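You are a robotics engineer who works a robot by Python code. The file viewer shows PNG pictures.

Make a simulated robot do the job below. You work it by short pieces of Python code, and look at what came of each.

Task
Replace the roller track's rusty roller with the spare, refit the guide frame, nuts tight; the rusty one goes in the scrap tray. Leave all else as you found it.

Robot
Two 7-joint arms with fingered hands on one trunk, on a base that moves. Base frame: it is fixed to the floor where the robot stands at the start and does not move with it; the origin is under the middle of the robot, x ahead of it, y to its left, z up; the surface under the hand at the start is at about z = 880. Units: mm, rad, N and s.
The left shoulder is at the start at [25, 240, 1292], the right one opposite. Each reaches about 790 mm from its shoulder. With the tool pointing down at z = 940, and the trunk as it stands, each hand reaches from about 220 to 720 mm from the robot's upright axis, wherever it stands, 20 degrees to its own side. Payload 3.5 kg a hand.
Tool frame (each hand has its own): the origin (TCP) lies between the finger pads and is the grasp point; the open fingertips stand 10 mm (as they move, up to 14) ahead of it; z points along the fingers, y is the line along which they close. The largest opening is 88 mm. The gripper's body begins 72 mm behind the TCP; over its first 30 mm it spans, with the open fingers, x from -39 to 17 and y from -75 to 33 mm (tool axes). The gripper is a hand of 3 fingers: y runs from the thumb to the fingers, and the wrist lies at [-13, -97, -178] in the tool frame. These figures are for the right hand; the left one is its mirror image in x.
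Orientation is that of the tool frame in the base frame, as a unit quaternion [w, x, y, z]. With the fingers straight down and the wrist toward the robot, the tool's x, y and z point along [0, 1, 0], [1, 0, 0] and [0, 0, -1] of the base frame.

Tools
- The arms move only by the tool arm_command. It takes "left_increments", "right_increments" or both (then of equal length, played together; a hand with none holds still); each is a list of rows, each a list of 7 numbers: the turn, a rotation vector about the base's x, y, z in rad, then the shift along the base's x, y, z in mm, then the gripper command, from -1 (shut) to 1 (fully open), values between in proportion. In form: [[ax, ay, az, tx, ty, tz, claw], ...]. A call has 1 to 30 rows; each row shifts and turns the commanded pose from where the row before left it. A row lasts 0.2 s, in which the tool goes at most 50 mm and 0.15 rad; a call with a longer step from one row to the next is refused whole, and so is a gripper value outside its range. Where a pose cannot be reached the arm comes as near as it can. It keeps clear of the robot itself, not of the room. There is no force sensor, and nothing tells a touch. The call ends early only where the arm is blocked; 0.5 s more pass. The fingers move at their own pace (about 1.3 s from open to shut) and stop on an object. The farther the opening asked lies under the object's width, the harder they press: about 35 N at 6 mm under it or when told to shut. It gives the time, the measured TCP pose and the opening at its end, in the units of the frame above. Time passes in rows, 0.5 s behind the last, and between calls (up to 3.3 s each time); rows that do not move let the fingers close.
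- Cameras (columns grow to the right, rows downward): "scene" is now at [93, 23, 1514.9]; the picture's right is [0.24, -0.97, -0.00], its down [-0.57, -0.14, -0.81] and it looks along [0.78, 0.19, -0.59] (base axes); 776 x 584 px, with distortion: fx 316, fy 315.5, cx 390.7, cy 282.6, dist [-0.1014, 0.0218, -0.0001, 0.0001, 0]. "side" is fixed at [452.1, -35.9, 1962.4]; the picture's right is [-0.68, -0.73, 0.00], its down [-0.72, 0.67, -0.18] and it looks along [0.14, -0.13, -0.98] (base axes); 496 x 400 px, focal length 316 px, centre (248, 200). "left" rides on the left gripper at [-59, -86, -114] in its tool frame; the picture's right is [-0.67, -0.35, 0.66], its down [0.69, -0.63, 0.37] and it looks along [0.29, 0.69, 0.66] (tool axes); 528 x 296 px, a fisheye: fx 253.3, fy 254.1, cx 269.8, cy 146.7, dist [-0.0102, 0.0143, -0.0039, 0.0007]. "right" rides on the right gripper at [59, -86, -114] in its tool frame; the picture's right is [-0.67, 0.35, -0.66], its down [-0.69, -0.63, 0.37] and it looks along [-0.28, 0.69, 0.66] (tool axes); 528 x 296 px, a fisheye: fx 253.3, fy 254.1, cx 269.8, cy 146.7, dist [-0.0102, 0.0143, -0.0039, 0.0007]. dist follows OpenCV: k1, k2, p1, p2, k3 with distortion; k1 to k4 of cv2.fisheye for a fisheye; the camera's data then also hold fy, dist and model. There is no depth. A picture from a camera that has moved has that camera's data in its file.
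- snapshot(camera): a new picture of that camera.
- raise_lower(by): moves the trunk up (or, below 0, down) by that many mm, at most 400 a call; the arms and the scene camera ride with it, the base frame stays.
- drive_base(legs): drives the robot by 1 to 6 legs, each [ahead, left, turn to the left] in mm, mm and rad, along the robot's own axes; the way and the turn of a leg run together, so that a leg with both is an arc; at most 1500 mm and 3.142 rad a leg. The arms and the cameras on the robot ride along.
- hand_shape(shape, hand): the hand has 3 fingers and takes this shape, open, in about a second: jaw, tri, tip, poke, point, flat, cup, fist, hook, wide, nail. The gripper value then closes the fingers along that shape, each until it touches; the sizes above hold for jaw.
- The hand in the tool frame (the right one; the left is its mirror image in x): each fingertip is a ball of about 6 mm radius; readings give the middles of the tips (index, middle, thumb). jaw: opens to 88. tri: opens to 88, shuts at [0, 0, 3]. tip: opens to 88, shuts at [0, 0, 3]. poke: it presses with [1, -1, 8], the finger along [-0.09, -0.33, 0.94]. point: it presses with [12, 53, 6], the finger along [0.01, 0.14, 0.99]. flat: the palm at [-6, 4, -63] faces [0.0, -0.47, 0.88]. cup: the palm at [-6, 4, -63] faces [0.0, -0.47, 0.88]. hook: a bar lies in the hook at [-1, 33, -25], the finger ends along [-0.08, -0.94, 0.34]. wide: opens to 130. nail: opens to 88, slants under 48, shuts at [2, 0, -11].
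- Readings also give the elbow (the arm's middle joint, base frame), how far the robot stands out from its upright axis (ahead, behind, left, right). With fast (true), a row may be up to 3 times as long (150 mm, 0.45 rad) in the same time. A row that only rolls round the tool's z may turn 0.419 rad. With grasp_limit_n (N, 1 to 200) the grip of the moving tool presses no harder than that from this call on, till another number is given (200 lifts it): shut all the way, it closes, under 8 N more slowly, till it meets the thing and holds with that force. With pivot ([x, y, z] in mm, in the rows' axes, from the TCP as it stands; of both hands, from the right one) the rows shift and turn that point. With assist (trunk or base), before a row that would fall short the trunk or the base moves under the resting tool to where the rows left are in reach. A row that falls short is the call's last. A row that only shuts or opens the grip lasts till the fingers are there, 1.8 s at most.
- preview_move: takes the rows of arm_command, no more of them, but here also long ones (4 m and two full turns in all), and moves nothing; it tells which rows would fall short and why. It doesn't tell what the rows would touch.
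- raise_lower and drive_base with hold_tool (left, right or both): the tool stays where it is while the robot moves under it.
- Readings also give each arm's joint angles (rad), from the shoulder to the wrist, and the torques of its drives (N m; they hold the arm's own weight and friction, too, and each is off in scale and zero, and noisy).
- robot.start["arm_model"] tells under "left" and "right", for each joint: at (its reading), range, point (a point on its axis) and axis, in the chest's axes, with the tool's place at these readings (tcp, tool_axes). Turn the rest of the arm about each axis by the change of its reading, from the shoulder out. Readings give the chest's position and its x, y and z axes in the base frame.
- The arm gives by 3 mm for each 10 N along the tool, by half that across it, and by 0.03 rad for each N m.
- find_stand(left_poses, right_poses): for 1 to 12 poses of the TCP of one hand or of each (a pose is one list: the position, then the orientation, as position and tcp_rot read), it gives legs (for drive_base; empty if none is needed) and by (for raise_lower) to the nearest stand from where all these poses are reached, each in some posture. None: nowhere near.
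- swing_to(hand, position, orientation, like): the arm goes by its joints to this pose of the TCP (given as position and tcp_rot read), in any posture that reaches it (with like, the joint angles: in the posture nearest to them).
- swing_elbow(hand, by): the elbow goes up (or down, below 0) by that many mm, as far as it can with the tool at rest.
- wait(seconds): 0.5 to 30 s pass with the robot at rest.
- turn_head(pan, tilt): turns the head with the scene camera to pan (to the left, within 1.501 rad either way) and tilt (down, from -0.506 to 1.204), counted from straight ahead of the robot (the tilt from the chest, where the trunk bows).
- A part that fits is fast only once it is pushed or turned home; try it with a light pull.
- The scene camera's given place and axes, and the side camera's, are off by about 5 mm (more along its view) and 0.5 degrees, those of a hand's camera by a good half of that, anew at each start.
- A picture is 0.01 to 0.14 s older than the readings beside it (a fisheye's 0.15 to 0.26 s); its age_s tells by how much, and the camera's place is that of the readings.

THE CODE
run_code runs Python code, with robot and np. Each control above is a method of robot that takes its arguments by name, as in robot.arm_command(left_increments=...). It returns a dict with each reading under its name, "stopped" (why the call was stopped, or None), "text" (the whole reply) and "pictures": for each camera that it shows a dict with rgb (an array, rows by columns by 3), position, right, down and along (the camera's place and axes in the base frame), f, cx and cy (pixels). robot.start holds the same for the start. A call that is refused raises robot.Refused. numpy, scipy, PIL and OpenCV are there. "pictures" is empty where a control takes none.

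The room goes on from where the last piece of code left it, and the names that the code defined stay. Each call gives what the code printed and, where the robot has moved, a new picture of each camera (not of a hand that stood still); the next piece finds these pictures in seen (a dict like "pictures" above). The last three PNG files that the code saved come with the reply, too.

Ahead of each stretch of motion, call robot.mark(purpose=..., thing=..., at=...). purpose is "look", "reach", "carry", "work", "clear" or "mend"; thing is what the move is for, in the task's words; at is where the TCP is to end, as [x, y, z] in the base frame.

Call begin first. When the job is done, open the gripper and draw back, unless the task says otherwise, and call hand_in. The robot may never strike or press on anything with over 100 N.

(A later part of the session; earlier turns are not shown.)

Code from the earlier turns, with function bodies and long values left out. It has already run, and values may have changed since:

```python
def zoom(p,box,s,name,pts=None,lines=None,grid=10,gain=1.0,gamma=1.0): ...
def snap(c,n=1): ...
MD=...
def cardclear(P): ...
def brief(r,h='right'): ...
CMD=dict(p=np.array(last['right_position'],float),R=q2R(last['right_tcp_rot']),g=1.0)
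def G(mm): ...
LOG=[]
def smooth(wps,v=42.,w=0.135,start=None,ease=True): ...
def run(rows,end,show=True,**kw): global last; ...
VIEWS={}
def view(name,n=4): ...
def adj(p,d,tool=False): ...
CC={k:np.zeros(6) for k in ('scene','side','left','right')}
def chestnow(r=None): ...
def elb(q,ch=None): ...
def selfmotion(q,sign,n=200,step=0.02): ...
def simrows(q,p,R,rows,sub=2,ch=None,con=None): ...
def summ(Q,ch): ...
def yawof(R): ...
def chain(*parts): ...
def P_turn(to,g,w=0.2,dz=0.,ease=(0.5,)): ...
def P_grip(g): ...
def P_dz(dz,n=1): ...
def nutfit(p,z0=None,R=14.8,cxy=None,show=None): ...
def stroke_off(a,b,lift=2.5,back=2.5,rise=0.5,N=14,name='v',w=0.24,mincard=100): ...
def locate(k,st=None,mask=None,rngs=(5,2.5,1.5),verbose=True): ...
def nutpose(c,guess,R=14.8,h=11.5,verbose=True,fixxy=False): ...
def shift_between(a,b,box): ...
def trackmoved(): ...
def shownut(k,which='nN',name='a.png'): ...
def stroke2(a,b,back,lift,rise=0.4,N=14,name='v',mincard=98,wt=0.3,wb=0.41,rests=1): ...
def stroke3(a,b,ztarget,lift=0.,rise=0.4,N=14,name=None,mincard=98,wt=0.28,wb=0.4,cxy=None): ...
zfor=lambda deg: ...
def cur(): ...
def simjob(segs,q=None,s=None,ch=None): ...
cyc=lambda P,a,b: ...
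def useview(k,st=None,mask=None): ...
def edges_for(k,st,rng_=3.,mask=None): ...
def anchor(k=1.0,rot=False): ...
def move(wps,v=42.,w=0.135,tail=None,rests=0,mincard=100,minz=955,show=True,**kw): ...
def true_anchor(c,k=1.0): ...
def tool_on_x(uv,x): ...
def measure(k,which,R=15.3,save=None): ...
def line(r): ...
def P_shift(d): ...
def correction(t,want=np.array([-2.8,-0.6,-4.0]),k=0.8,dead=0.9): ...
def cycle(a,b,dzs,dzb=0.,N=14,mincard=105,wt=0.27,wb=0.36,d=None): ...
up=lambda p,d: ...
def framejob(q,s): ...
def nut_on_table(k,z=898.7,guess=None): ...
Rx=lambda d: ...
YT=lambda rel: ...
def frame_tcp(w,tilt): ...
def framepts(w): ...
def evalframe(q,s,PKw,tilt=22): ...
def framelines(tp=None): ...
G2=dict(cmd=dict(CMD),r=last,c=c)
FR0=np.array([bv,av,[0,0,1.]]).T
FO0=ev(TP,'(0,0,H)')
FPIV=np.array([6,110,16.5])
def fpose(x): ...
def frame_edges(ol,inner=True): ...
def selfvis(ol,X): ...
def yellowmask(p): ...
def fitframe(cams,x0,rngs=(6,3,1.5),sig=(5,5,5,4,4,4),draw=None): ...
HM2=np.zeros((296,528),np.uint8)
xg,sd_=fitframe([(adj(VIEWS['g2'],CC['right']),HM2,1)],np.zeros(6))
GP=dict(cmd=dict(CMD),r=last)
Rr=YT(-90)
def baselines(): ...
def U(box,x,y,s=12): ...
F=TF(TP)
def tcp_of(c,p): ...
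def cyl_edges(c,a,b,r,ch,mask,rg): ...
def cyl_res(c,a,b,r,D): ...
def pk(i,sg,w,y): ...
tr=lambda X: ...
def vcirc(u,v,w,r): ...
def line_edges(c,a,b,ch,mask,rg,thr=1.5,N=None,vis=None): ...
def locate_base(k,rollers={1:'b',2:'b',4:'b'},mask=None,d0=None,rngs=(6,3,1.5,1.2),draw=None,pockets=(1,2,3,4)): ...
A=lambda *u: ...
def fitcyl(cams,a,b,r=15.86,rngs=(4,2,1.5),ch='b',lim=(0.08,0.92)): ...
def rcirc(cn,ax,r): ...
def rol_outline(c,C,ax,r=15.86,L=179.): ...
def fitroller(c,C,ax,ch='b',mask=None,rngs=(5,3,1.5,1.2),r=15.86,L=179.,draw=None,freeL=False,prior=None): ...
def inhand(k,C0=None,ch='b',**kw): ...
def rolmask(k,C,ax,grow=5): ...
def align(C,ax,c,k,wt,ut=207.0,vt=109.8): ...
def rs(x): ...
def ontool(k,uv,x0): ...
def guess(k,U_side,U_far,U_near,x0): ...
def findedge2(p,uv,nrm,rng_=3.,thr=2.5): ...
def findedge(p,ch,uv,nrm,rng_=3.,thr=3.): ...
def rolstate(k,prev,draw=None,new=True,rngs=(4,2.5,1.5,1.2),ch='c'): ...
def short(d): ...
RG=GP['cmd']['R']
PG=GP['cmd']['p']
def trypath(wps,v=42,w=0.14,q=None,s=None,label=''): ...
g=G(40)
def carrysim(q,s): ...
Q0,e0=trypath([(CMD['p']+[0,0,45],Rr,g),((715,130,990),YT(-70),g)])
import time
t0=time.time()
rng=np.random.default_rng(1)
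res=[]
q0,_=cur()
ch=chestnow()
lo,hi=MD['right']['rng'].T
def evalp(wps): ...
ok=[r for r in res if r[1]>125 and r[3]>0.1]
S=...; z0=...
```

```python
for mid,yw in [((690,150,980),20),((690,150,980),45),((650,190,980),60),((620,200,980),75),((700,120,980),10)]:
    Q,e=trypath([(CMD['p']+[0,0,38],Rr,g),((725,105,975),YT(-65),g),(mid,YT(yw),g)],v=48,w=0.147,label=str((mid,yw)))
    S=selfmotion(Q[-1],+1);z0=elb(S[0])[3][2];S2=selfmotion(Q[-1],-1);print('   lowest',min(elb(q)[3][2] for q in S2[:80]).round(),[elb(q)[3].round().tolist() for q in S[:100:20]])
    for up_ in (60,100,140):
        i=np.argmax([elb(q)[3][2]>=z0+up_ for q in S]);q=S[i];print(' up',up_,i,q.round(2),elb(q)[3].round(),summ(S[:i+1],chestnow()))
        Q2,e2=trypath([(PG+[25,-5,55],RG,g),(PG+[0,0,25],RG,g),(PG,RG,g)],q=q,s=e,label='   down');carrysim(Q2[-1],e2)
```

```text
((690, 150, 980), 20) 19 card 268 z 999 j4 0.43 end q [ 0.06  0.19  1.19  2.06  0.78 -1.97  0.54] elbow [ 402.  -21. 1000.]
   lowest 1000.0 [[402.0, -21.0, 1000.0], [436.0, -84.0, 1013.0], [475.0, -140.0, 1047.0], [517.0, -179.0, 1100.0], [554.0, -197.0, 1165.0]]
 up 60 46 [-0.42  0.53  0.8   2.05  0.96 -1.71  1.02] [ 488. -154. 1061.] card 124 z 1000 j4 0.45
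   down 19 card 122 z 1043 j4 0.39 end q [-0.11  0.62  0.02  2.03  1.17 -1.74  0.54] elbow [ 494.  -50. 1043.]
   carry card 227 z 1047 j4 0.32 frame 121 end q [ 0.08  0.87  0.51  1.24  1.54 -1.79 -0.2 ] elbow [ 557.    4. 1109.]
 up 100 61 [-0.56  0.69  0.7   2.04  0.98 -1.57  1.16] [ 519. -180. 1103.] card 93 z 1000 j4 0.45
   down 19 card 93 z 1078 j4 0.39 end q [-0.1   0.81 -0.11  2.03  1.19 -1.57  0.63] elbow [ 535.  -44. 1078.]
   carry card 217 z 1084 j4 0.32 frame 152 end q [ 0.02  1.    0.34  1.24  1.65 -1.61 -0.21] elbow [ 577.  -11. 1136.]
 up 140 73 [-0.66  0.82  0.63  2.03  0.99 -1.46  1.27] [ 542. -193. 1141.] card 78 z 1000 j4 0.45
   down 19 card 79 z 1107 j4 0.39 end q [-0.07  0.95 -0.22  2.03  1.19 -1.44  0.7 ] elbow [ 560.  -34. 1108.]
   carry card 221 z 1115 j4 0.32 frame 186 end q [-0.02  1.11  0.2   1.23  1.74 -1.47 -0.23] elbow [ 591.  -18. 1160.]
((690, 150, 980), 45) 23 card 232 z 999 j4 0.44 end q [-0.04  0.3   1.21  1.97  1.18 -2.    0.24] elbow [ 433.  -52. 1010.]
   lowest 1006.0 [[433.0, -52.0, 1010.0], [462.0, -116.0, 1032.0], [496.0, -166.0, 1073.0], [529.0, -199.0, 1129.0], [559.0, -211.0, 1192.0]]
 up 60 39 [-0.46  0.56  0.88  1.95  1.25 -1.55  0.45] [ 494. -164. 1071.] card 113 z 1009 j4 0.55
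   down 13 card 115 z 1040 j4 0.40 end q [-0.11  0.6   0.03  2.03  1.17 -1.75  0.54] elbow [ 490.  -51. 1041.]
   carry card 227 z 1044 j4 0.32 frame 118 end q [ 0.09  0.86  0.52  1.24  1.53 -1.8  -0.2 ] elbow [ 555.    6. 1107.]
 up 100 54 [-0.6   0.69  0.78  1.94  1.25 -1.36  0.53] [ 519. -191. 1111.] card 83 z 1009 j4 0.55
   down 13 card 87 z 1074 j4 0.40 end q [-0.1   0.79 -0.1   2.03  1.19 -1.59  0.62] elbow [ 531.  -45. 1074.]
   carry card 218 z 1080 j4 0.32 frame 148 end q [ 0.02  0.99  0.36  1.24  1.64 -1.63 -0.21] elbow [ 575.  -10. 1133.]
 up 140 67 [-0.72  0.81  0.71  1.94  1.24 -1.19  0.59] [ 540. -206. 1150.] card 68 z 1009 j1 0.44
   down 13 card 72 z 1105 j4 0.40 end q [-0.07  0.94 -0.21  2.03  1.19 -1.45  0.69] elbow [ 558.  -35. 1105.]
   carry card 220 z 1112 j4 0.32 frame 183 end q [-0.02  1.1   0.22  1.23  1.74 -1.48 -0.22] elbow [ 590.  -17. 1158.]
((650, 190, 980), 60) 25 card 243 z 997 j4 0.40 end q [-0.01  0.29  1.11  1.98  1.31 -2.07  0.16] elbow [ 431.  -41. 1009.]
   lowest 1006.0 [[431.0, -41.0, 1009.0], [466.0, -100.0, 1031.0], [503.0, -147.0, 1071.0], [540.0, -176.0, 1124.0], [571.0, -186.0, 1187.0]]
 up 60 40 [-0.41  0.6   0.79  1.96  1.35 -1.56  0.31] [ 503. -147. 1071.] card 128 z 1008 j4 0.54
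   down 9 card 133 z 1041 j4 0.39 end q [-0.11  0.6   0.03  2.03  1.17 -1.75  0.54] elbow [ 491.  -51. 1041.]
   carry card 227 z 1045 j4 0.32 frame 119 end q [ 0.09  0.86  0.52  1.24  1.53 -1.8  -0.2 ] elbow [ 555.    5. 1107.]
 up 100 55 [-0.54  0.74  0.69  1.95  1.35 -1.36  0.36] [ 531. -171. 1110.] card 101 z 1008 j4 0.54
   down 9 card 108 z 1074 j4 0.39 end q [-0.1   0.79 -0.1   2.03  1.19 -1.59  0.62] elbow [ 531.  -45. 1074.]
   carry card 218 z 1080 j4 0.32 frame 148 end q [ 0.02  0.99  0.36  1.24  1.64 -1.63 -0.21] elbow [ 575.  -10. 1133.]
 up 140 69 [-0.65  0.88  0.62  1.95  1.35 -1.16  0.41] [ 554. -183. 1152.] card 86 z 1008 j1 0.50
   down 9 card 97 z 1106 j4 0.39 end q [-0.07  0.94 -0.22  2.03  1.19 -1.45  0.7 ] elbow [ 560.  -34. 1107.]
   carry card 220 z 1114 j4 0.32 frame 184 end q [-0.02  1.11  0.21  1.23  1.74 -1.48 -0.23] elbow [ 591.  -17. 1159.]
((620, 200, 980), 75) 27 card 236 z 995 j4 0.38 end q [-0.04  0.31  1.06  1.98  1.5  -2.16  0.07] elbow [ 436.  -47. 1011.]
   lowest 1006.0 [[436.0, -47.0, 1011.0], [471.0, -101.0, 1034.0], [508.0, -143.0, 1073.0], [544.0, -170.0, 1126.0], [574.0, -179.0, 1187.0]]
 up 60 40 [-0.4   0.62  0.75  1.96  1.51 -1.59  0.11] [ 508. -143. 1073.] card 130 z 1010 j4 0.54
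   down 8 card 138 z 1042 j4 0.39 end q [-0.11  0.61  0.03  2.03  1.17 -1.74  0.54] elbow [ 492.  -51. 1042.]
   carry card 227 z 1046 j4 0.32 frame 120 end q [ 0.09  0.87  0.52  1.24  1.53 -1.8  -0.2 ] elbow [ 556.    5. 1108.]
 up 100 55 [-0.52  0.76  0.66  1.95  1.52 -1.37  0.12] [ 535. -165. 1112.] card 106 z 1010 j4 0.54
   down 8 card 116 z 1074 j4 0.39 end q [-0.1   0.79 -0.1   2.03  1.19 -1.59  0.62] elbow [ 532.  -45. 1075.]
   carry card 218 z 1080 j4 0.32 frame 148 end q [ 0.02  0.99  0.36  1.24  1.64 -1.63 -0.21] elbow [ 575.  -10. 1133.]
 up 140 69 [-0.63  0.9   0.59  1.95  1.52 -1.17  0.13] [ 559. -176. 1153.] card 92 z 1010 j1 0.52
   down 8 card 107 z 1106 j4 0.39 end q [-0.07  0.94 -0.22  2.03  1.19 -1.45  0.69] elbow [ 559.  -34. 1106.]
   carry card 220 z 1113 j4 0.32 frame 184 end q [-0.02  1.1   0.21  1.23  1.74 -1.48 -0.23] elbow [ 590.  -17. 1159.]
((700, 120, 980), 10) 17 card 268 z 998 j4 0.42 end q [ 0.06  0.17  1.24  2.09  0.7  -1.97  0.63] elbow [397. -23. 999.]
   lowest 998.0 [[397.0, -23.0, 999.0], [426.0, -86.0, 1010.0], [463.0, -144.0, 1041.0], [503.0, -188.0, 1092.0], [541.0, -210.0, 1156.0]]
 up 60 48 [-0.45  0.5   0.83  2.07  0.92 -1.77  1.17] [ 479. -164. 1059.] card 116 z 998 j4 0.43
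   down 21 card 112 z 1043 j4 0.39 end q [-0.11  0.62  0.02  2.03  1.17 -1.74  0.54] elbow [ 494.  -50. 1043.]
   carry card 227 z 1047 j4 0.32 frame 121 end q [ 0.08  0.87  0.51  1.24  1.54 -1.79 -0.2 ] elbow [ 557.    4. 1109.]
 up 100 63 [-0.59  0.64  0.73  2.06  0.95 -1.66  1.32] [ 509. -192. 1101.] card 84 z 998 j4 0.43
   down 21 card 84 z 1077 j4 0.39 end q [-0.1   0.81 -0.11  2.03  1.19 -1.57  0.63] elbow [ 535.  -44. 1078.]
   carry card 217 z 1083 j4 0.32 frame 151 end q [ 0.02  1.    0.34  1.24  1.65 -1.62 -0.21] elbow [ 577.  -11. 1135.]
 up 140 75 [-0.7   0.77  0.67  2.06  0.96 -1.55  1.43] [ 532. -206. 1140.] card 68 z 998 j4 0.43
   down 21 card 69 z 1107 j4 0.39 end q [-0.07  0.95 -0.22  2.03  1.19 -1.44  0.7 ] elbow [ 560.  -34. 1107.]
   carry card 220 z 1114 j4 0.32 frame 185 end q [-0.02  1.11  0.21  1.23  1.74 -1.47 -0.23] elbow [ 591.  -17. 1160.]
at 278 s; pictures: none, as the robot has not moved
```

```python
HV=PG+[0,0,42]
for m1,y1,m2,y2,t2 in [((705,165,978),35,(580,245,980),90,10),((700,180,978),55,(560,255,975),90,15),((710,150,978),20,(620,230,985),85,8)]:
    wps=[(CMD['p']+[0,0,38],Rr,g),(m1,YT(y1),g),(m2,YT(y2)@Rx(t2),g),(HV,RG,g)]
    Q,e=trypath(wps,v=48,w=0.147,label=str((m1,y1)))
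    S=selfmotion(Q[-1],+1);z0=elb(S[0])[3][2];S2=selfmotion(Q[-1],-1);print('   lowest',min(elb(q)[3][2] for q in S2[:80]).round(),[elb(q)[3].round().tolist() for q in S[:100:20]])
    for up_ in (110,):
        i=np.argmax([elb(q)[3][2]>=z0+up_ for q in S]);q=S[i];print(' up',up_,i,q.round(2),elb(q)[3].round(),summ(S[:i+1],chestnow()))
        Q2,e2=trypath([(PG,RG,g)],q=q,s=e,label='   down');carrysim(Q2[-1],e2)
import re
print([ (r['time_s'],r['right_elbow']) for r in LOG if 232<r['time_s']<243])
```

```text
((705, 165, 978), 35) 36 card 242 z 996 j4 0.38 end q [ 0.02  0.19  0.36  2.13  1.23 -2.31  0.47] elbow [384. -17. 996.]
   lowest 992.0 [[384.0, -17.0, 996.0], [454.0, -35.0, 1019.0], [516.0, -39.0, 1060.0], [564.0, -31.0, 1113.0], [595.0, -13.0, 1169.0]]
 up 110 58 [-0.07  0.93 -0.1   2.12  1.31 -1.63  0.76] [ 560.  -33. 1107.] card 233 z 996 j4 0.38
   down 2 card 229 z 1086 j4 0.43 end q [-0.09  0.85 -0.14  2.03  1.19 -1.53  0.65] elbow [ 543.  -41. 1087.]
   carry card 217 z 1093 j4 0.32 frame 162 end q [ 0.    1.03  0.3   1.23  1.68 -1.57 -0.21] elbow [ 582.  -13. 1143.]
((700, 180, 978), 55) 35 card 236 z 997 j4 0.38 end q [ 0.02  0.2   0.35  2.13  1.24 -2.29  0.48] elbow [389. -19. 997.]
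   lowest 992.0 [[389.0, -19.0, 997.0], [458.0, -36.0, 1022.0], [519.0, -39.0, 1063.0], [566.0, -30.0, 1116.0], [596.0, -12.0, 1173.0]]
 up 110 57 [-0.07  0.94 -0.11  2.12  1.31 -1.62  0.76] [ 560.  -32. 1108.] card 233 z 997 j4 0.38
   down 2 card 229 z 1087 j4 0.43 end q [-0.09  0.86 -0.15  2.03  1.19 -1.53  0.65] elbow [ 544.  -41. 1088.]
   carry card 217 z 1094 j4 0.32 frame 163 end q [ 0.    1.04  0.3   1.23  1.68 -1.57 -0.21] elbow [ 582.  -14. 1143.]
((710, 150, 978), 20) 36 card 243 z 994 j4 0.38 end q [ 0.03  0.16  0.38  2.13  1.22 -2.33  0.46] elbow [376. -14. 995.]
   lowest 992.0 [[376.0, -14.0, 995.0], [446.0, -33.0, 1016.0], [509.0, -40.0, 1055.0], [559.0, -33.0, 1106.0], [592.0, -16.0, 1163.0]]
 up 110 60 [-0.07  0.93 -0.1   2.12  1.31 -1.63  0.76] [ 559.  -33. 1106.] card 233 z 994 j4 0.38
   down 2 card 229 z 1086 j4 0.43 end q [-0.09  0.85 -0.14  2.03  1.19 -1.54  0.65] elbow [ 543.  -41. 1086.]
   carry card 217 z 1092 j4 0.32 frame 161 end q [ 0.    1.03  0.31  1.23  1.68 -1.58 -0.21] elbow [ 581.  -13. 1142.]
[(232.8, [594.1, 1.9, 1183.6]), (234.3, [622.7, -62.4, 1296.5]), (241.5, [434.4, 131.3, 1068.4])]
at 278 s; pictures: none, as the robot has not moved
```

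```python
M=np.array([585,255,975.])
wps=[(CMD['p']+[0,0,40],Rr,g),((700,150,980),YT(-10),g),(M,RG,g)]
Q,e=trypath(wps,v=48,w=0.147)
S=selfmotion(Q[-1],+1);z0=elb(S[0])[3][2];S2=selfmotion(Q[-1],-1);print('   lowest',min(elb(q)[3][2] for q in S2[:80]).round(),[elb(q)[3].round().tolist() for q in S[:100:20]])
for up_ in (90,110,130):
    i=np.argmax([elb(q)[3][2]>=z0+up_ for q in S]);q=S[i];print(' up',up_,i,q.round(2),elb(q)[3].round(),summ(S[:i+1],chestnow()))
    Q2,e2=trypath([(HV+[30,-3,15],RG,g),(HV,RG,g),(PG,RG,g)],q=q,s=e,label='   down');carrysim(Q2[-1],e2)
# lowest parts of the forearm/wrist over the track on the way
print([ (elb(q)[3].round().tolist(),elb(q)[5].round().tolist()) for q in Q[::4]])
```

```text
31 card 290 z 1000 j6 0.23 end q [ 0.21  0.35  0.88  1.83  1.54 -2.62  0.25] elbow [ 437.   37. 1023.]
   lowest 1023.0 [[437.0, 37.0, 1023.0], [482.0, -8.0, 1038.0], [526.0, -44.0, 1069.0], [565.0, -67.0, 1114.0], [595.0, -77.0, 1169.0]]
 up 90 60 [-0.19  0.91  0.42  1.81  1.63 -1.77  0.23] [ 565.  -67. 1114.] card 202 z 1023 j6 0.24
   down 7 card 202 z 1052 j4 0.39 end q [-0.11  0.67 -0.02  2.03  1.18 -1.69  0.57] elbow [ 507.  -49. 1053.]
   carry card 225 z 1057 j4 0.32 frame 127 end q [ 0.06  0.91  0.46  1.24  1.57 -1.74 -0.2 ] elbow [ 563.   -1. 1116.]
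 up 110 68 [-0.23  0.99  0.36  1.81  1.65 -1.65  0.22] [ 578.  -73. 1135.] card 195 z 1023 j6 0.24
   down 7 card 196 z 1070 j4 0.39 end q [-0.1   0.77 -0.08  2.03  1.19 -1.61  0.62] elbow [ 527.  -46. 1071.]
   carry card 219 z 1076 j4 0.32 frame 144 end q [ 0.03  0.97  0.38  1.24  1.63 -1.65 -0.21] elbow [ 573.   -8. 1130.]
 up 130 75 [-0.27  1.07  0.32  1.8   1.66 -1.55  0.22] [ 588.  -76. 1155.] card 194 z 1023 j6 0.24
   down 7 card 195 z 1086 j4 0.39 end q [-0.09  0.85 -0.14  2.03  1.19 -1.53  0.65] elbow [ 543.  -41. 1086.]
   carry card 217 z 1092 j4 0.32 frame 161 end q [ 0.    1.03  0.3   1.23  1.68 -1.57 -0.21] elbow [ 581.  -13. 1142.]
[([429.0, 131.0, 1066.0], [706.0, 181.0, 1123.0]), ([419.0, 127.0, 1058.0], [686.0, 180.0, 1148.0]), ([395.0, 88.0, 1027.0], [640.0, 166.0, 1156.0]), ([385.0, 40.0, 1007.0], [609.0, 137.0, 1158.0]), ([389.0, 10.0, 1001.0], [603.0, 119.0, 1159.0]), ([403.0, 1.0, 1003.0], [609.0, 120.0, 1163.0]), ([420.0, 11.0, 1010.0], [619.0, 144.0, 1169.0]), ([438.0, 30.0, 1022.0], [624.0, 191.0, 1172.0])]
at 278 s; pictures: none, as the robot has not moved
```

```python
t0=time.time();res=[]
def lowest(q):
    P=elb(q,ch);a=P[5]-P[1];a/=np.linalg.norm(a);c=P[1]+a*((P[3]-P[1])@a);r=P[3]-c;dn=np.array([0,0,-1.]);dn-=a*(dn@a);dn/=np.linalg.norm(dn)
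    return np.degrees(np.arctan2(np.cross(dn,r)@a,dn@r))
while time.time()-t0<35:
    m1=(rng.uniform(620,760),rng.uniform(90,200),rng.uniform(975,1000));y1=rng.uniform(-30,70);M=(rng.uniform(420,640),rng.uniform(200,280),rng.uniform(945,985));y2=rng.uniform(max(y1,60),92);tl=rng.uniform(0,15)
    wps=[(CMD['p']+[0,0,40],Rr,g),(m1,YT(y1),g),(M,YT(y2)@Rx(tl),g)]
    n,cd,zm,mg_,el,q,end=evalp(wps);res.append((n,cd,lowest(q),mg_,el,q,m1,y1,M,y2,tl))
print(len(res),lowest(np.array([0.087,1.234,-0.545,2.039,1.161,-1.154,0.843])))
sg=np.sign(lowest(np.array([0.087,1.234,-0.545,2.039,1.161,-1.154,0.843])))
ok=[r for r in res if r[1]>150 and r[3]>0.2];ok.sort(key=lambda r:-sg*r[2])
for r in ok[:14]: print(r[0],int(r[1]),'ang',int(r[2]),round(r[3],2),r[4].round(),np.round(r[6]),round(r[7]),np.round(r[8]),round(r[9]),round(r[10]))
```

```text
701 -87.7672226804797
31 212 ang -26 0.44 [ 468.  -66. 1027.] [697. 178. 977.] 65 [549. 212. 983.] 91 10
33 188 ang -23 0.31 [ 448.  -60. 1017.] [647. 123. 981.] 69 [504. 213. 981.] 86 14
38 218 ang -22 0.27 [ 439.  -39. 1012.] [750. 163. 980.] 69 [453. 243. 981.] 81 14
33 200 ang -21 0.52 [ 463.  -30. 1024.] [715. 135. 976.] 63 [555. 243. 975.] 79 14
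26 213 ang -21 0.2 [ 475.  -26. 1032.] [625. 115. 977.] -14 [632. 245. 947.] 61 13
32 191 ang -21 0.41 [ 447.  -64. 1017.] [733. 108. 980.] 57 [560. 205. 978.] 78 10
31 222 ang -21 0.57 [ 461.  -56. 1023.] [758. 153. 983.] 42 [588. 207. 969.] 92 8
32 211 ang -20 0.37 [ 436.  -73. 1012.] [722. 198. 976.] 64 [542. 212. 984.] 86 3
31 233 ang -20 0.48 [ 443.  -47. 1014.] [752. 160. 981.] 34 [542. 214. 957.] 91 15
34 239 ang -19 0.39 [ 444.  -38. 1015.] [714. 175. 999.] 70 [512. 229. 982.] 92 13
31 191 ang -19 0.54 [ 479.  -17. 1035.] [736. 110. 978.] 58 [623. 244. 960.] 84 11
30 218 ang -18 0.42 [ 457.  -39. 1021.] [667. 134. 990.] 59 [587. 204. 978.] 80 14
27 214 ang -18 0.26 [ 426.  -72. 1008.] [ 627.  163. 1000.] -28 [612. 207. 950.] 68 1
32 213 ang -18 0.58 [ 472.   12. 1035.] [755. 131. 985.] 58 [587. 277. 962.] 88 15
at 278 s; pictures: none, as the robot has not moved
```

```python
g=G(40)
robot.mark(purpose='clear',thing='spare roller',at=[741.,91.,958.])
move([(CMD['p']+[0,0,40],Rr,G(39))],v=24,show=False)
robot.mark(purpose='reach',thing='guide frame',at=[float(x) for x in PG])
M=np.array([548,214,980.])
Q,e=trypath([((697,178,977),YT(65),g),(M,YT(90)@Rx(11),g)],v=48,w=0.147);print(lowest(Q[-1]))
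move([((697,178,977),YT(65),g),(M,YT(90)@Rx(11),g)],v=48,w=0.147)
q,_=cur();print('angle',lowest(q))
S=selfmotion(q,+1);z0=elb(S[0])[3][2];i=np.argmax([elb(q)[3][2]>=z0+115 for q in S]);print(elb(S[i])[3],summ(S[:i+1],chestnow()))
Q2,e2=trypath([(HV+[25,-10,12],RG,g),(HV,RG,g),(PG,RG,g)],q=S[i],label='   down');_=carrysim(Q2[-1],e2)
```

```text
chk card 362 elbow zmin 1062 elbow0 [ 428.  127. 1062.] elbow1 [ 431.  136. 1070.] limit margin j6 0.70
 28 card 207 z 1002 j4 0.44 end q [-0.14  0.47  0.7   2.07  1.64 -2.26  0.31] elbow [ 471.  -69. 1028.]
-27.72122501525757
chk card 207 elbow zmin 1002 elbow0 [ 426.  125. 1060.] elbow1 [ 471.  -69. 1028.] limit margin j4 0.44
t 285.0 stopped None pos [548.4, 213.8, 978.6] gap 40.1
 yaw(rel) 89.9 z axis [ 0.045 -0.187 -0.981] elbow [474.6, -70.0, 1031.9]
 q [-0.14, 0.471, 0.7, 2.066, 1.641, -2.244, 0.298] tau [1.92, 8.32, 3.64, 3.22, 0.17, 0.3, 0.02]
 tips [[4.8, 26.0, 3.6], [-8.8, 25.7, 3.0], [-0.4, -25.4, 2.7]] base [76.6, -73.1, 1.604] chest [77.8, -93.5, 1289.0]
 cmd [548. 214. 980.] err [ 0.4 -0.2 -1.4] [-0.11   0.083  0.101]
angle -28.218729646689106
[ 572.979 -130.341 1146.272] card 137 z 1029 j4 0.45
   down 6 card 152 z 1083 j4 0.39 end q [-0.09  0.84 -0.14  2.03  1.19 -1.54  0.64] elbow [ 540.  -42. 1084.]
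   carry card 216 z 1090 j4 0.32 frame 158 end q [ 0.01  1.03  0.3   1.23  1.67 -1.58 -0.21] elbow [ 579.  -13. 1140.]
at 285 s; pictures: scene, right, side
```

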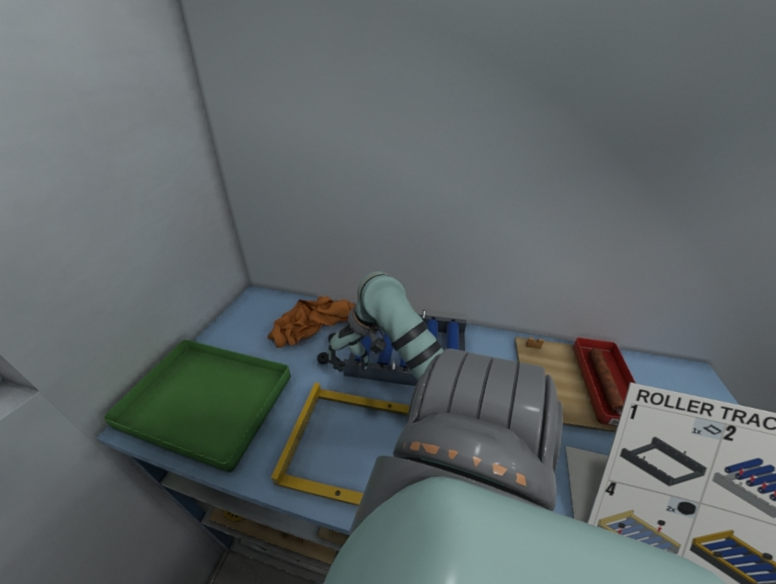

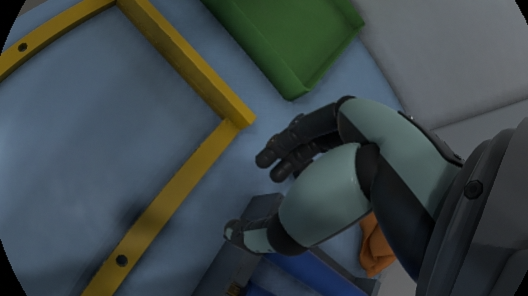

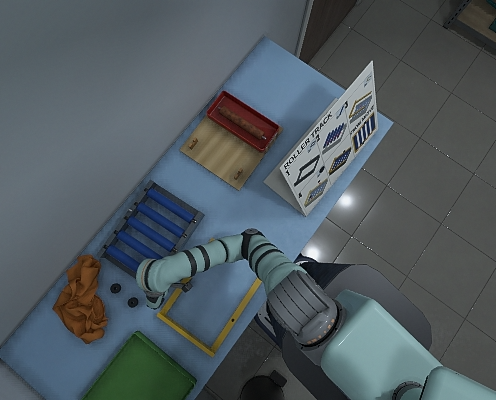

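```python
last=robot.swing_elbow(hand='right',by=115);LOG.append(last);brief(last)
p=view('h0',4)
move([(HV+[30,-12,14],RG,g),(HV-[0,0,6],RG,g)],v=40)
last=robot.wait(seconds=0.5)
p=view('h1',4)
for k in ['g7','h0','h1']:
    if k in VIEWS:
        c=adj(VIEWS[k],CC['right']);x,sd=fitframe([(c,HM2,1)],GP['x'],draw=(0,(0,0,400,296),3,'/tmp/%s.png'%k));print(k,VIEWS[k]['tcp'],x.round(2),sd.round(2))
```

```text
t 286.1 stopped None pos [550.3, 212.7, 979.7] gap 40.1
 yaw(rel) 89.79 z axis [ 0.045 -0.189 -0.981] elbow [571.2, -129.5, 1142.4]
 q [-0.456, 0.965, 0.435, 2.044, 1.6, -1.517, 0.262] tau [0.51, 8.4, 5.93, 1.57, 0.2, 0.23, -0.01]
 tips [[4.8, 26.0, 3.6], [-8.8, 25.7, 3.0], [-0.4, -27.1, 2.3]] base [76.6, -73.0, 1.604] chest [77.7, -93.7, 1291.2]
chk card 153 elbow zmin 1099 elbow0 [ 575. -115. 1144.] elbow1 [ 552.  -36. 1099.] limit margin j4 0.39
t 287.6 stopped None pos [415.0, 271.0, 932.0] gap 40.1
 yaw(rel) 89.7 z axis [ 0.064 -0.248 -0.967] elbow [552.9, -36.5, 1101.8]
 q [-0.073, 0.906, -0.105, 2.108, 1.285, -1.627, 0.737] tau [3.95, 7.12, 5.42, 2.89, 0.06, 0.29, -0.05]
 tips [[4.8, 26.0, 3.6], [-8.8, 25.7, 3.0], [-0.4, -27.1, 2.3]] base [76.6, -73.1, 1.604] chest [77.4, -93.2, 1291.1]
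 cmd [414.092 271.622 933.608] err [ 0.908 -0.622 -1.608] [ 0.189 -0.099 -0.042]
g7 [412.8 273.  897.4] [ -53.11 -274.27  -46.93    1.82   -0.88   -2.49] [0.11 0.21 0.22 0.2  0.2  0.07]
h0 [550.3 212.7 979.7] [ -54.12 -272.45  -45.25   -0.4     0.01   -1.55] [0.31 0.14 0.41 0.17 0.22 0.07]
h1 [414.9 271.1 932.1] [ -53.84 -271.61  -47.33    1.97   -0.39   -2.41] [0.12 0.23 0.29 0.28 0.22 0.08]
at 288 s; pictures: scene, right, side, g7.png, h0.png, h1.png
```

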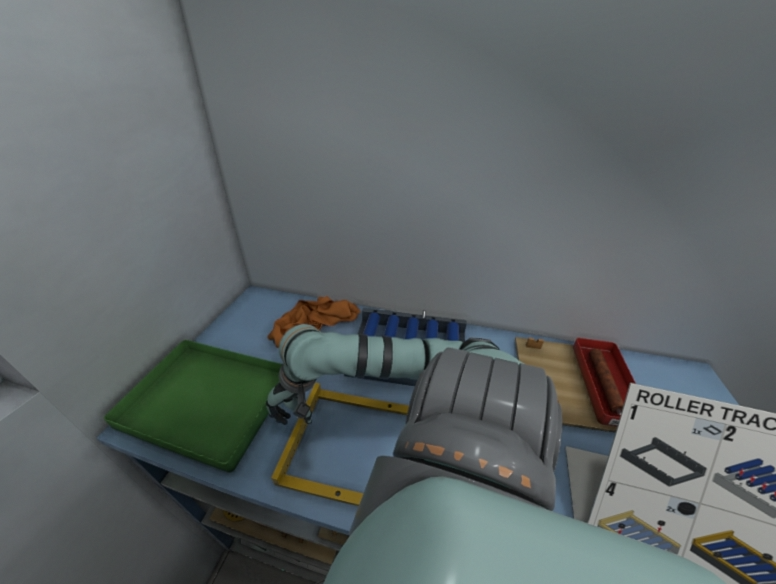

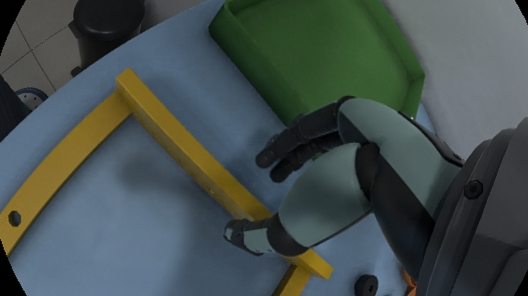

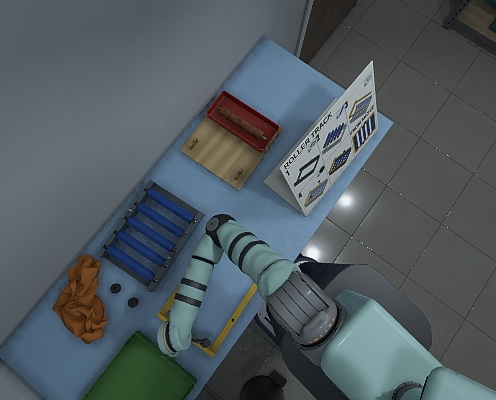

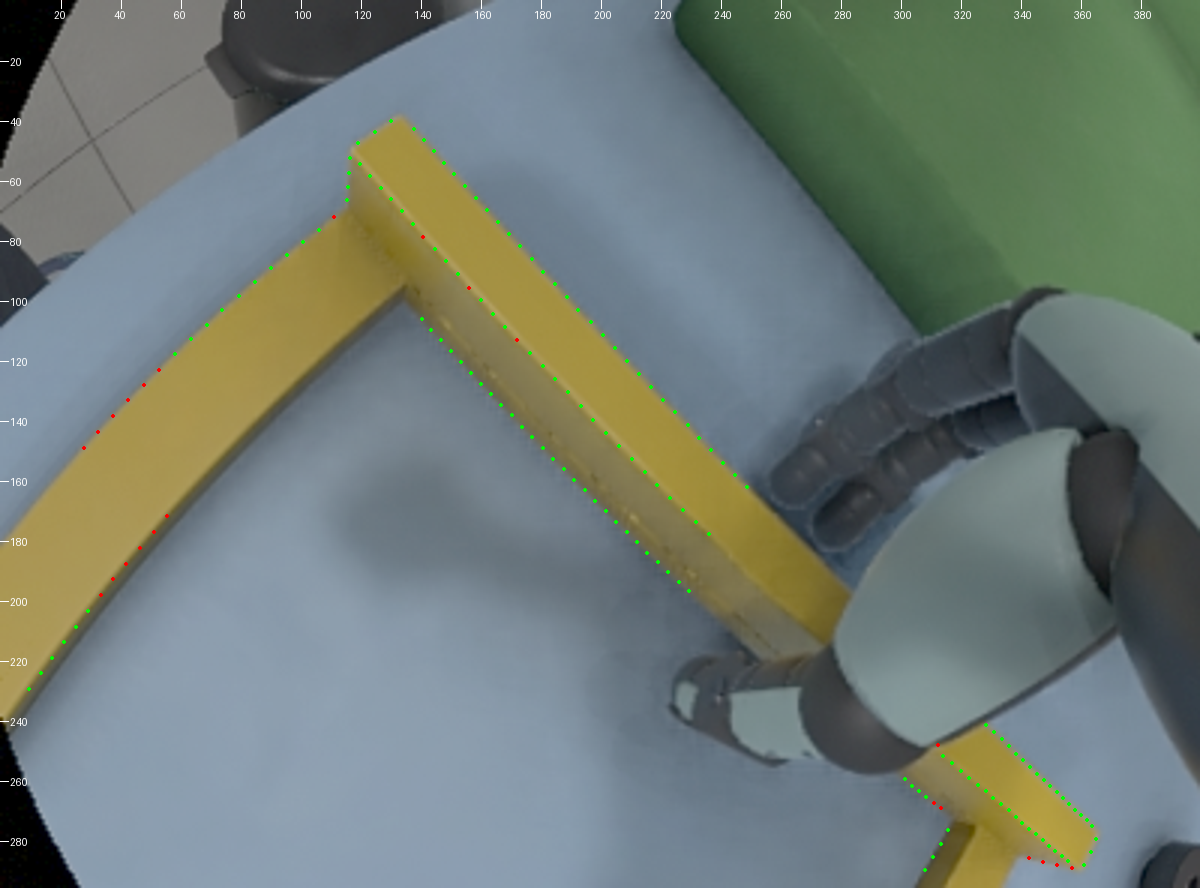

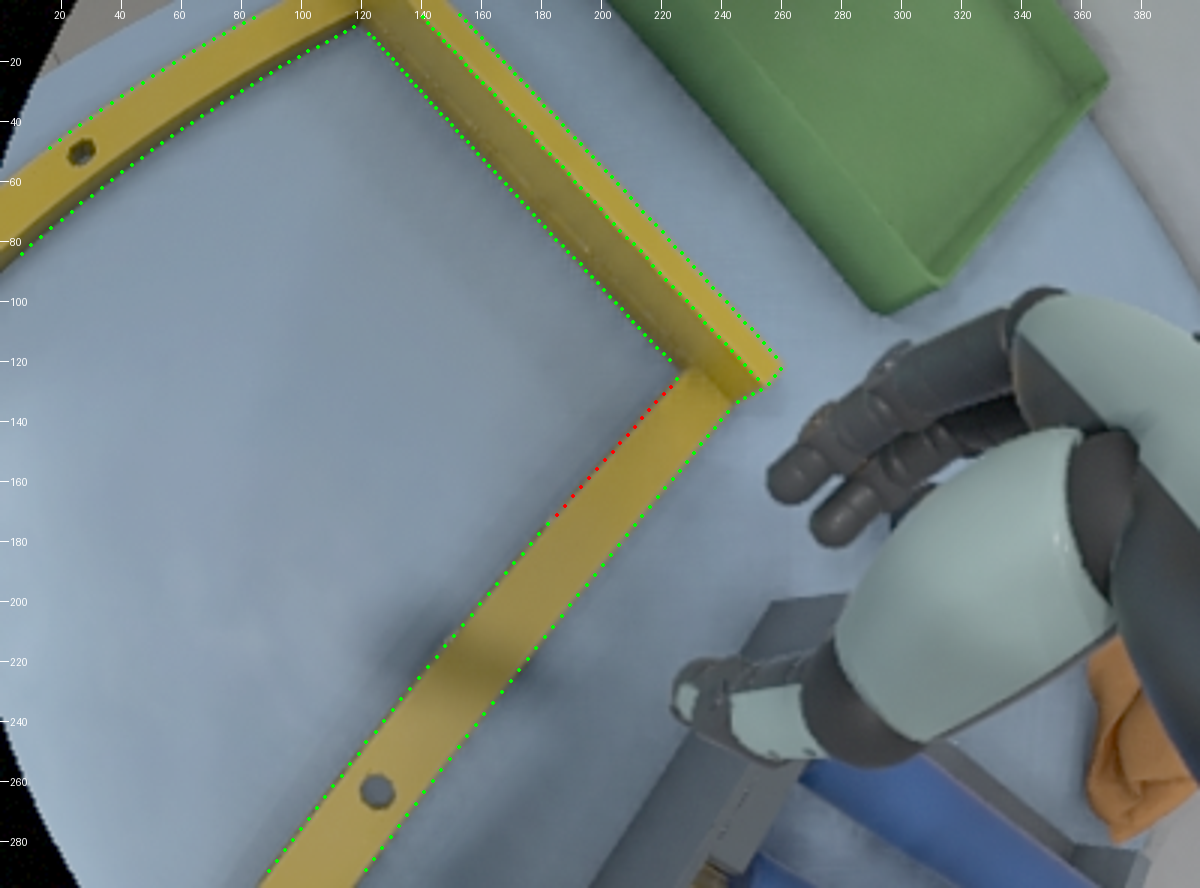

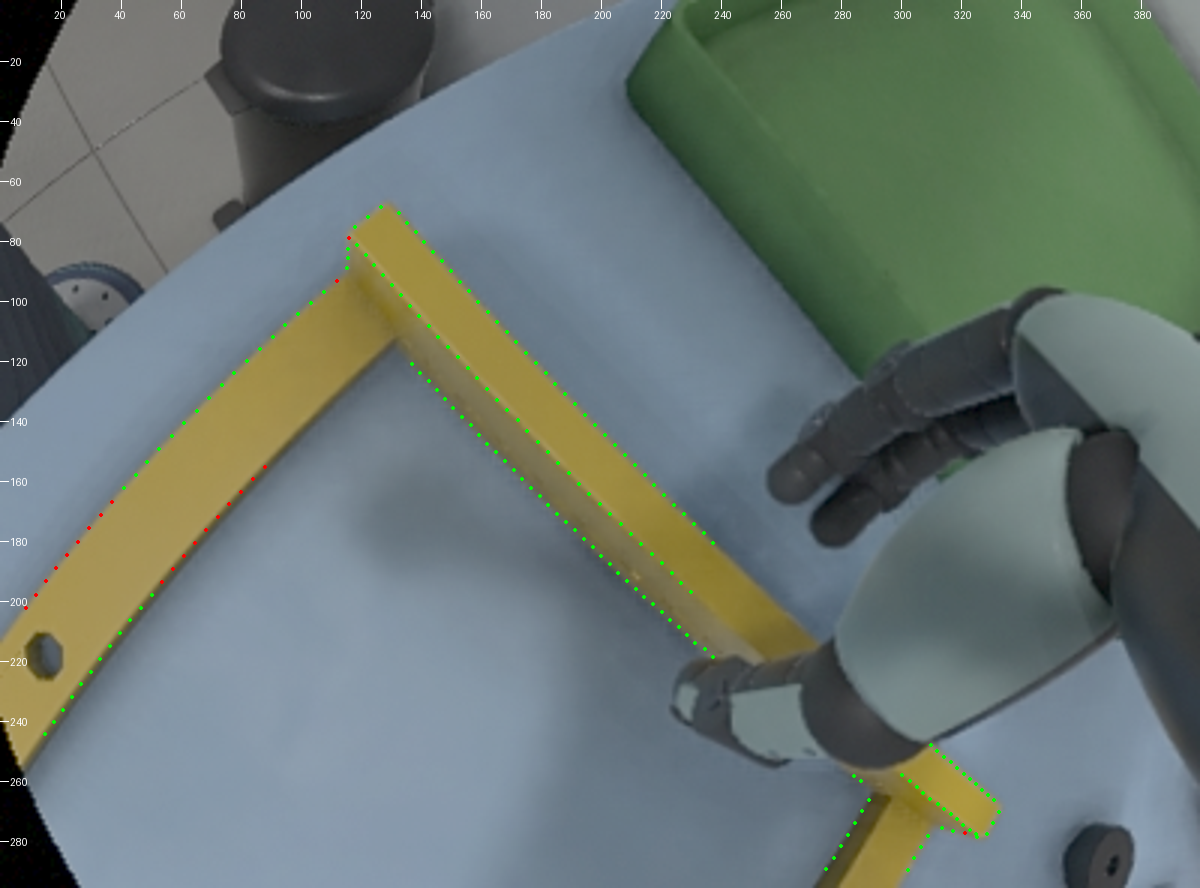

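```python
c=adj(VIEWS['h1'],CC['right']);xh,_=fitframe([(c,HM2,1)],GP['x'])
rel0=tr(np.array(G2['r']['right_position']))-xg[:3];rel7=tr(VIEWS['g7']['tcp'])-GP['x'][:3];print(rel0,rel7)
tgt=F(*(rel0+xh[:3]));d=tgt-np.array(last['right_position']);print(tgt,d)
move([(CMD['p']+d,RG,g)],v=16)
run(*chain(P_grip(-1)),grasp_limit_n=35)
p=view('h2',4);c=adj(p,CC['right']);x2,sd=fitframe([(c,HM2,1)],xh,draw=(0,(0,0,400,296),3,'/tmp/a.png'));print(x2.round(2),tr(p['tcp'])-x2[:3])
```

```text
[  3.466 109.833  61.9  ] [  1.859 110.693  59.863]
[414.809 272.578 899.063] [ -0.091   1.478 -33.037]
chk card 230 elbow zmin 1084 elbow0 [ 552.  -37. 1097.] elbow1 [ 541.  -41. 1085.] limit margin j4 0.42
t 289.3 stopped None pos [414.6, 271.7, 899.3] gap 40.1
 yaw(rel) 89.82 z axis [ 0.065 -0.25  -0.966] elbow [541.5, -38.0, 1087.7]
 q [-0.086, 0.848, -0.143, 2.032, 1.19, -1.541, 0.654] tau [4.08, 7.02, 4.83, 2.86, -0.02, 0.27, 0.0]
 tips [[4.8, 26.0, 3.6], [-8.8, 25.7, 3.0], [-0.4, -27.1, 2.3]] base [76.6, -73.0, 1.604] chest [78.9, -92.9, 1290.0]
 cmd [414.001 273.1   900.571] err [ 0.599 -1.4   -1.271] [ 0.075 -0.098  0.069]
t 291.4 stopped None pos [414.5, 271.8, 899.1] gap 4.0
 yaw(rel) 89.7 z axis [ 0.064 -0.244 -0.968] elbow [536.9, -39.9, 1088.3]
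 q [-0.089, 0.846, -0.141, 2.033, 1.185, -1.534, 0.651] tau [4.09, 7.08, 5.39, 3.15, 0.08, 0.23, 0.02]
 tips [[5.0, 7.1, 3.5], [-11.0, 7.3, 3.5], [0.6, -12.3, 1.9]] base [76.6, -73.1, 1.604] chest [79.0, -92.9, 1290.0]
 cmd [414.001 273.1   900.571] err [ 0.499 -1.3   -1.471] [ 0.415 -0.071 -0.038]
[ -52.45 -272.24  -45.08    0.46   -0.16   -1.7 ] [  2.751 109.977  59.69 ]
at 291 s; pictures: scene, right, side, a.png
```

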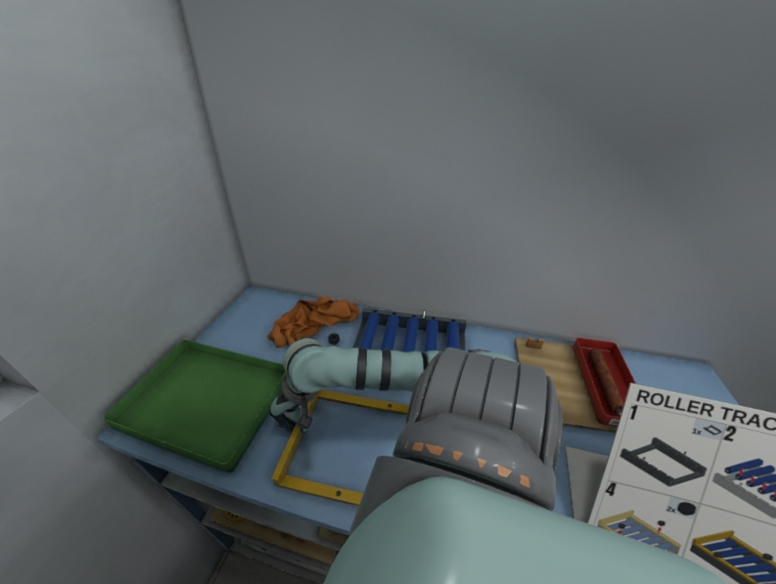

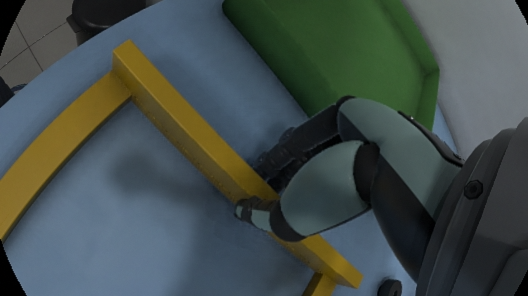

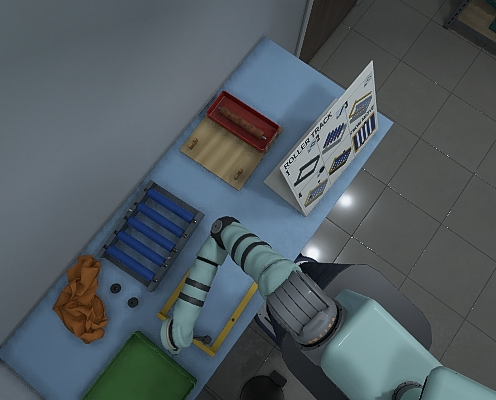

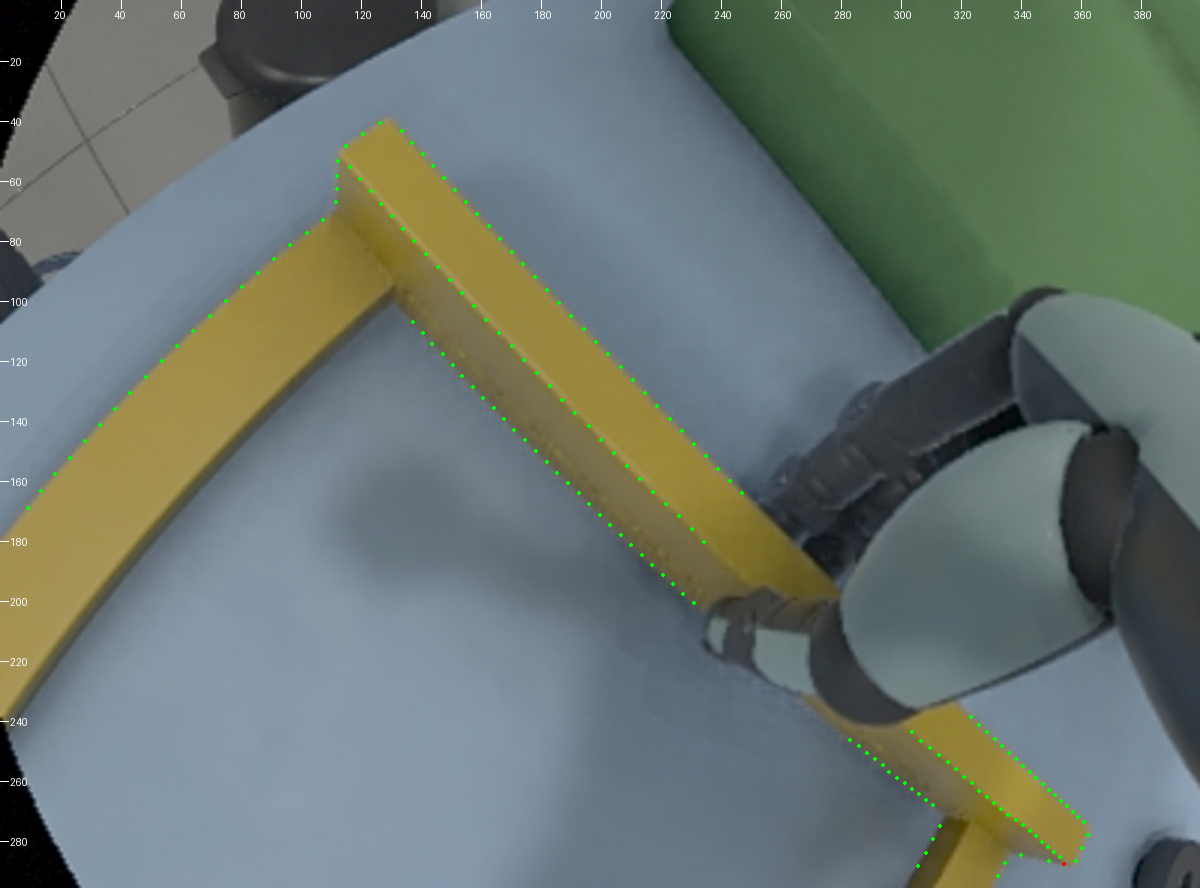

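```python
robot.mark(purpose='carry',thing='guide frame',at=[691.3,285.8,943.8])
move([(CMD['p']+[0,0,40],RG,-1),((432,274,988),RG,-1)],v=22)
p=view('h3',4);c=adj(p,CC['right']);x0=x2.copy();x0[:3]+=tr(p['tcp'])-tr(VIEWS['h2']['tcp'])
x3,sd=fitframe([(c,HM2,1)],x0,draw=(0,(0,0,400,296),3,'/tmp/a.png'));print(x3.round(2),tr(p['tcp'])-x3[:3])
sc=adj(snap('scene',3),CC['scene']);sd_=adj(snap('side',3),CC['side'])
x3b,sd=fitframe([(c,HM2,1),(sc,None,1),(sd_,None,1)],x3,rngs=(3,2,1.5));print(x3b.round(2),sd.round(2))
```

```text
chk card 230 elbow zmin 1090 elbow0 [ 546.  -39. 1090.] elbow1 [ 579.  -28. 1135.] limit margin j4 0.35
t 293.2 stopped None pos [432.4, 276.2, 985.8] gap 3.4
 yaw(rel) 89.74 z axis [ 0.058 -0.247 -0.967] elbow [576.1, -25.8, 1132.9]
 q [-0.056, 1.025, 0.005, 2.157, 1.485, -1.707, 0.792] tau [4.89, 8.9, 5.68, 2.22, 0.04, 0.17, 0.02]
 tips [[4.4, 7.2, 2.8], [-10.7, 6.1, 1.9], [1.1, -11.8, 2.7]] base [76.6, -73.0, 1.604] chest [79.3, -92.5, 1290.0]
 cmd [432. 274. 988.] err [ 0.4  2.2 -2.2] [ 0.26   0.253 -0.085]
[ -53.82 -259.18   43.67    2.7     4.66   -1.89] [  4.204 115.348  57.641]
[ -53.97 -258.7    45.26    2.43    7.53   -2.12] [0.14 0.19 0.27 0.17 0.22 0.09]
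at 293 s; pictures: scene, right, side, a.png
```

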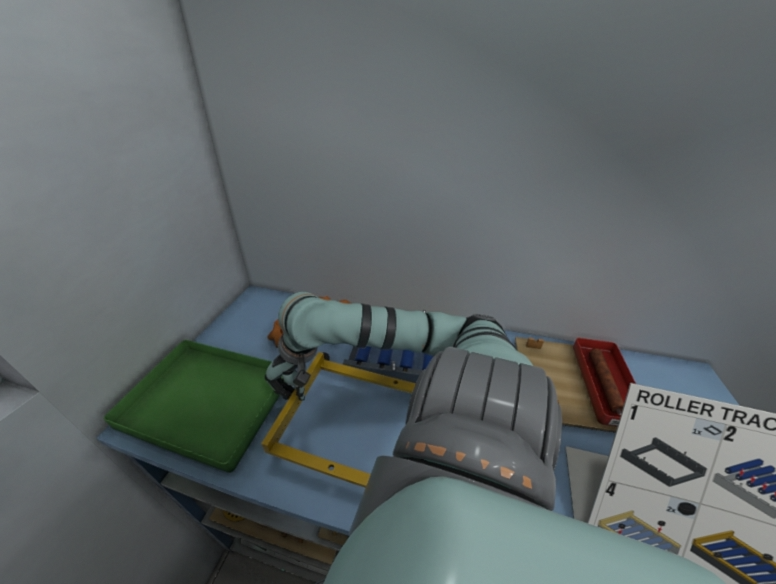

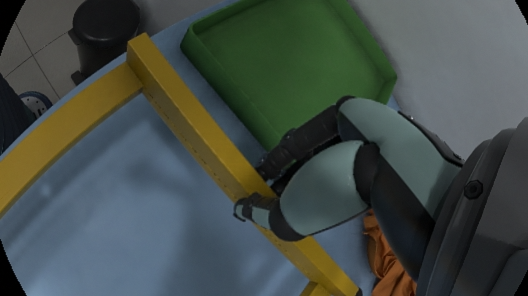

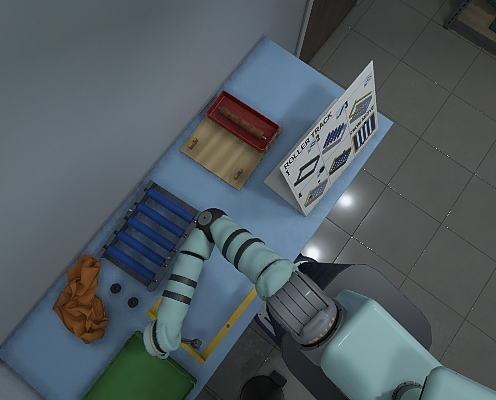

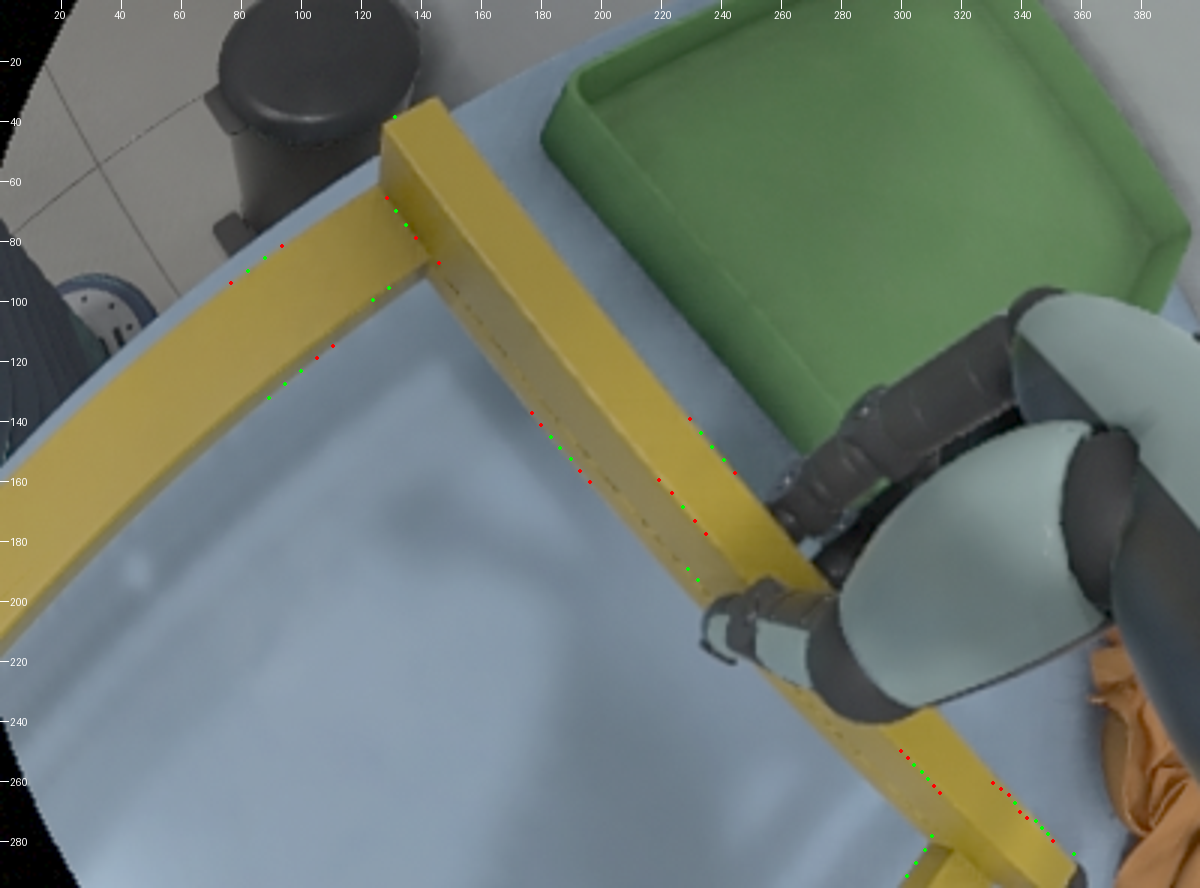

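```python
print(FO0,FR0,FPIV)
zoom(sc,(240,280,440,500),5,'/tmp/a.png',gamma=0.7,grid=20);zoom(sd_,(130,210,290,380),6,'/tmp/b.png',gamma=0.7);zoom(c,(0,0,400,296),3.5,'/tmp/c.png',gamma=0.6,grid=20)
```

```text
[583.982 263.074 925.54 ] [[ 0.243  0.97   0.   ]
 [-0.97   0.243  0.   ]
 [ 0.     0.     1.   ]] [  6.  110.   16.5]
at 293 s; pictures: a.png, b.png, c.png
```

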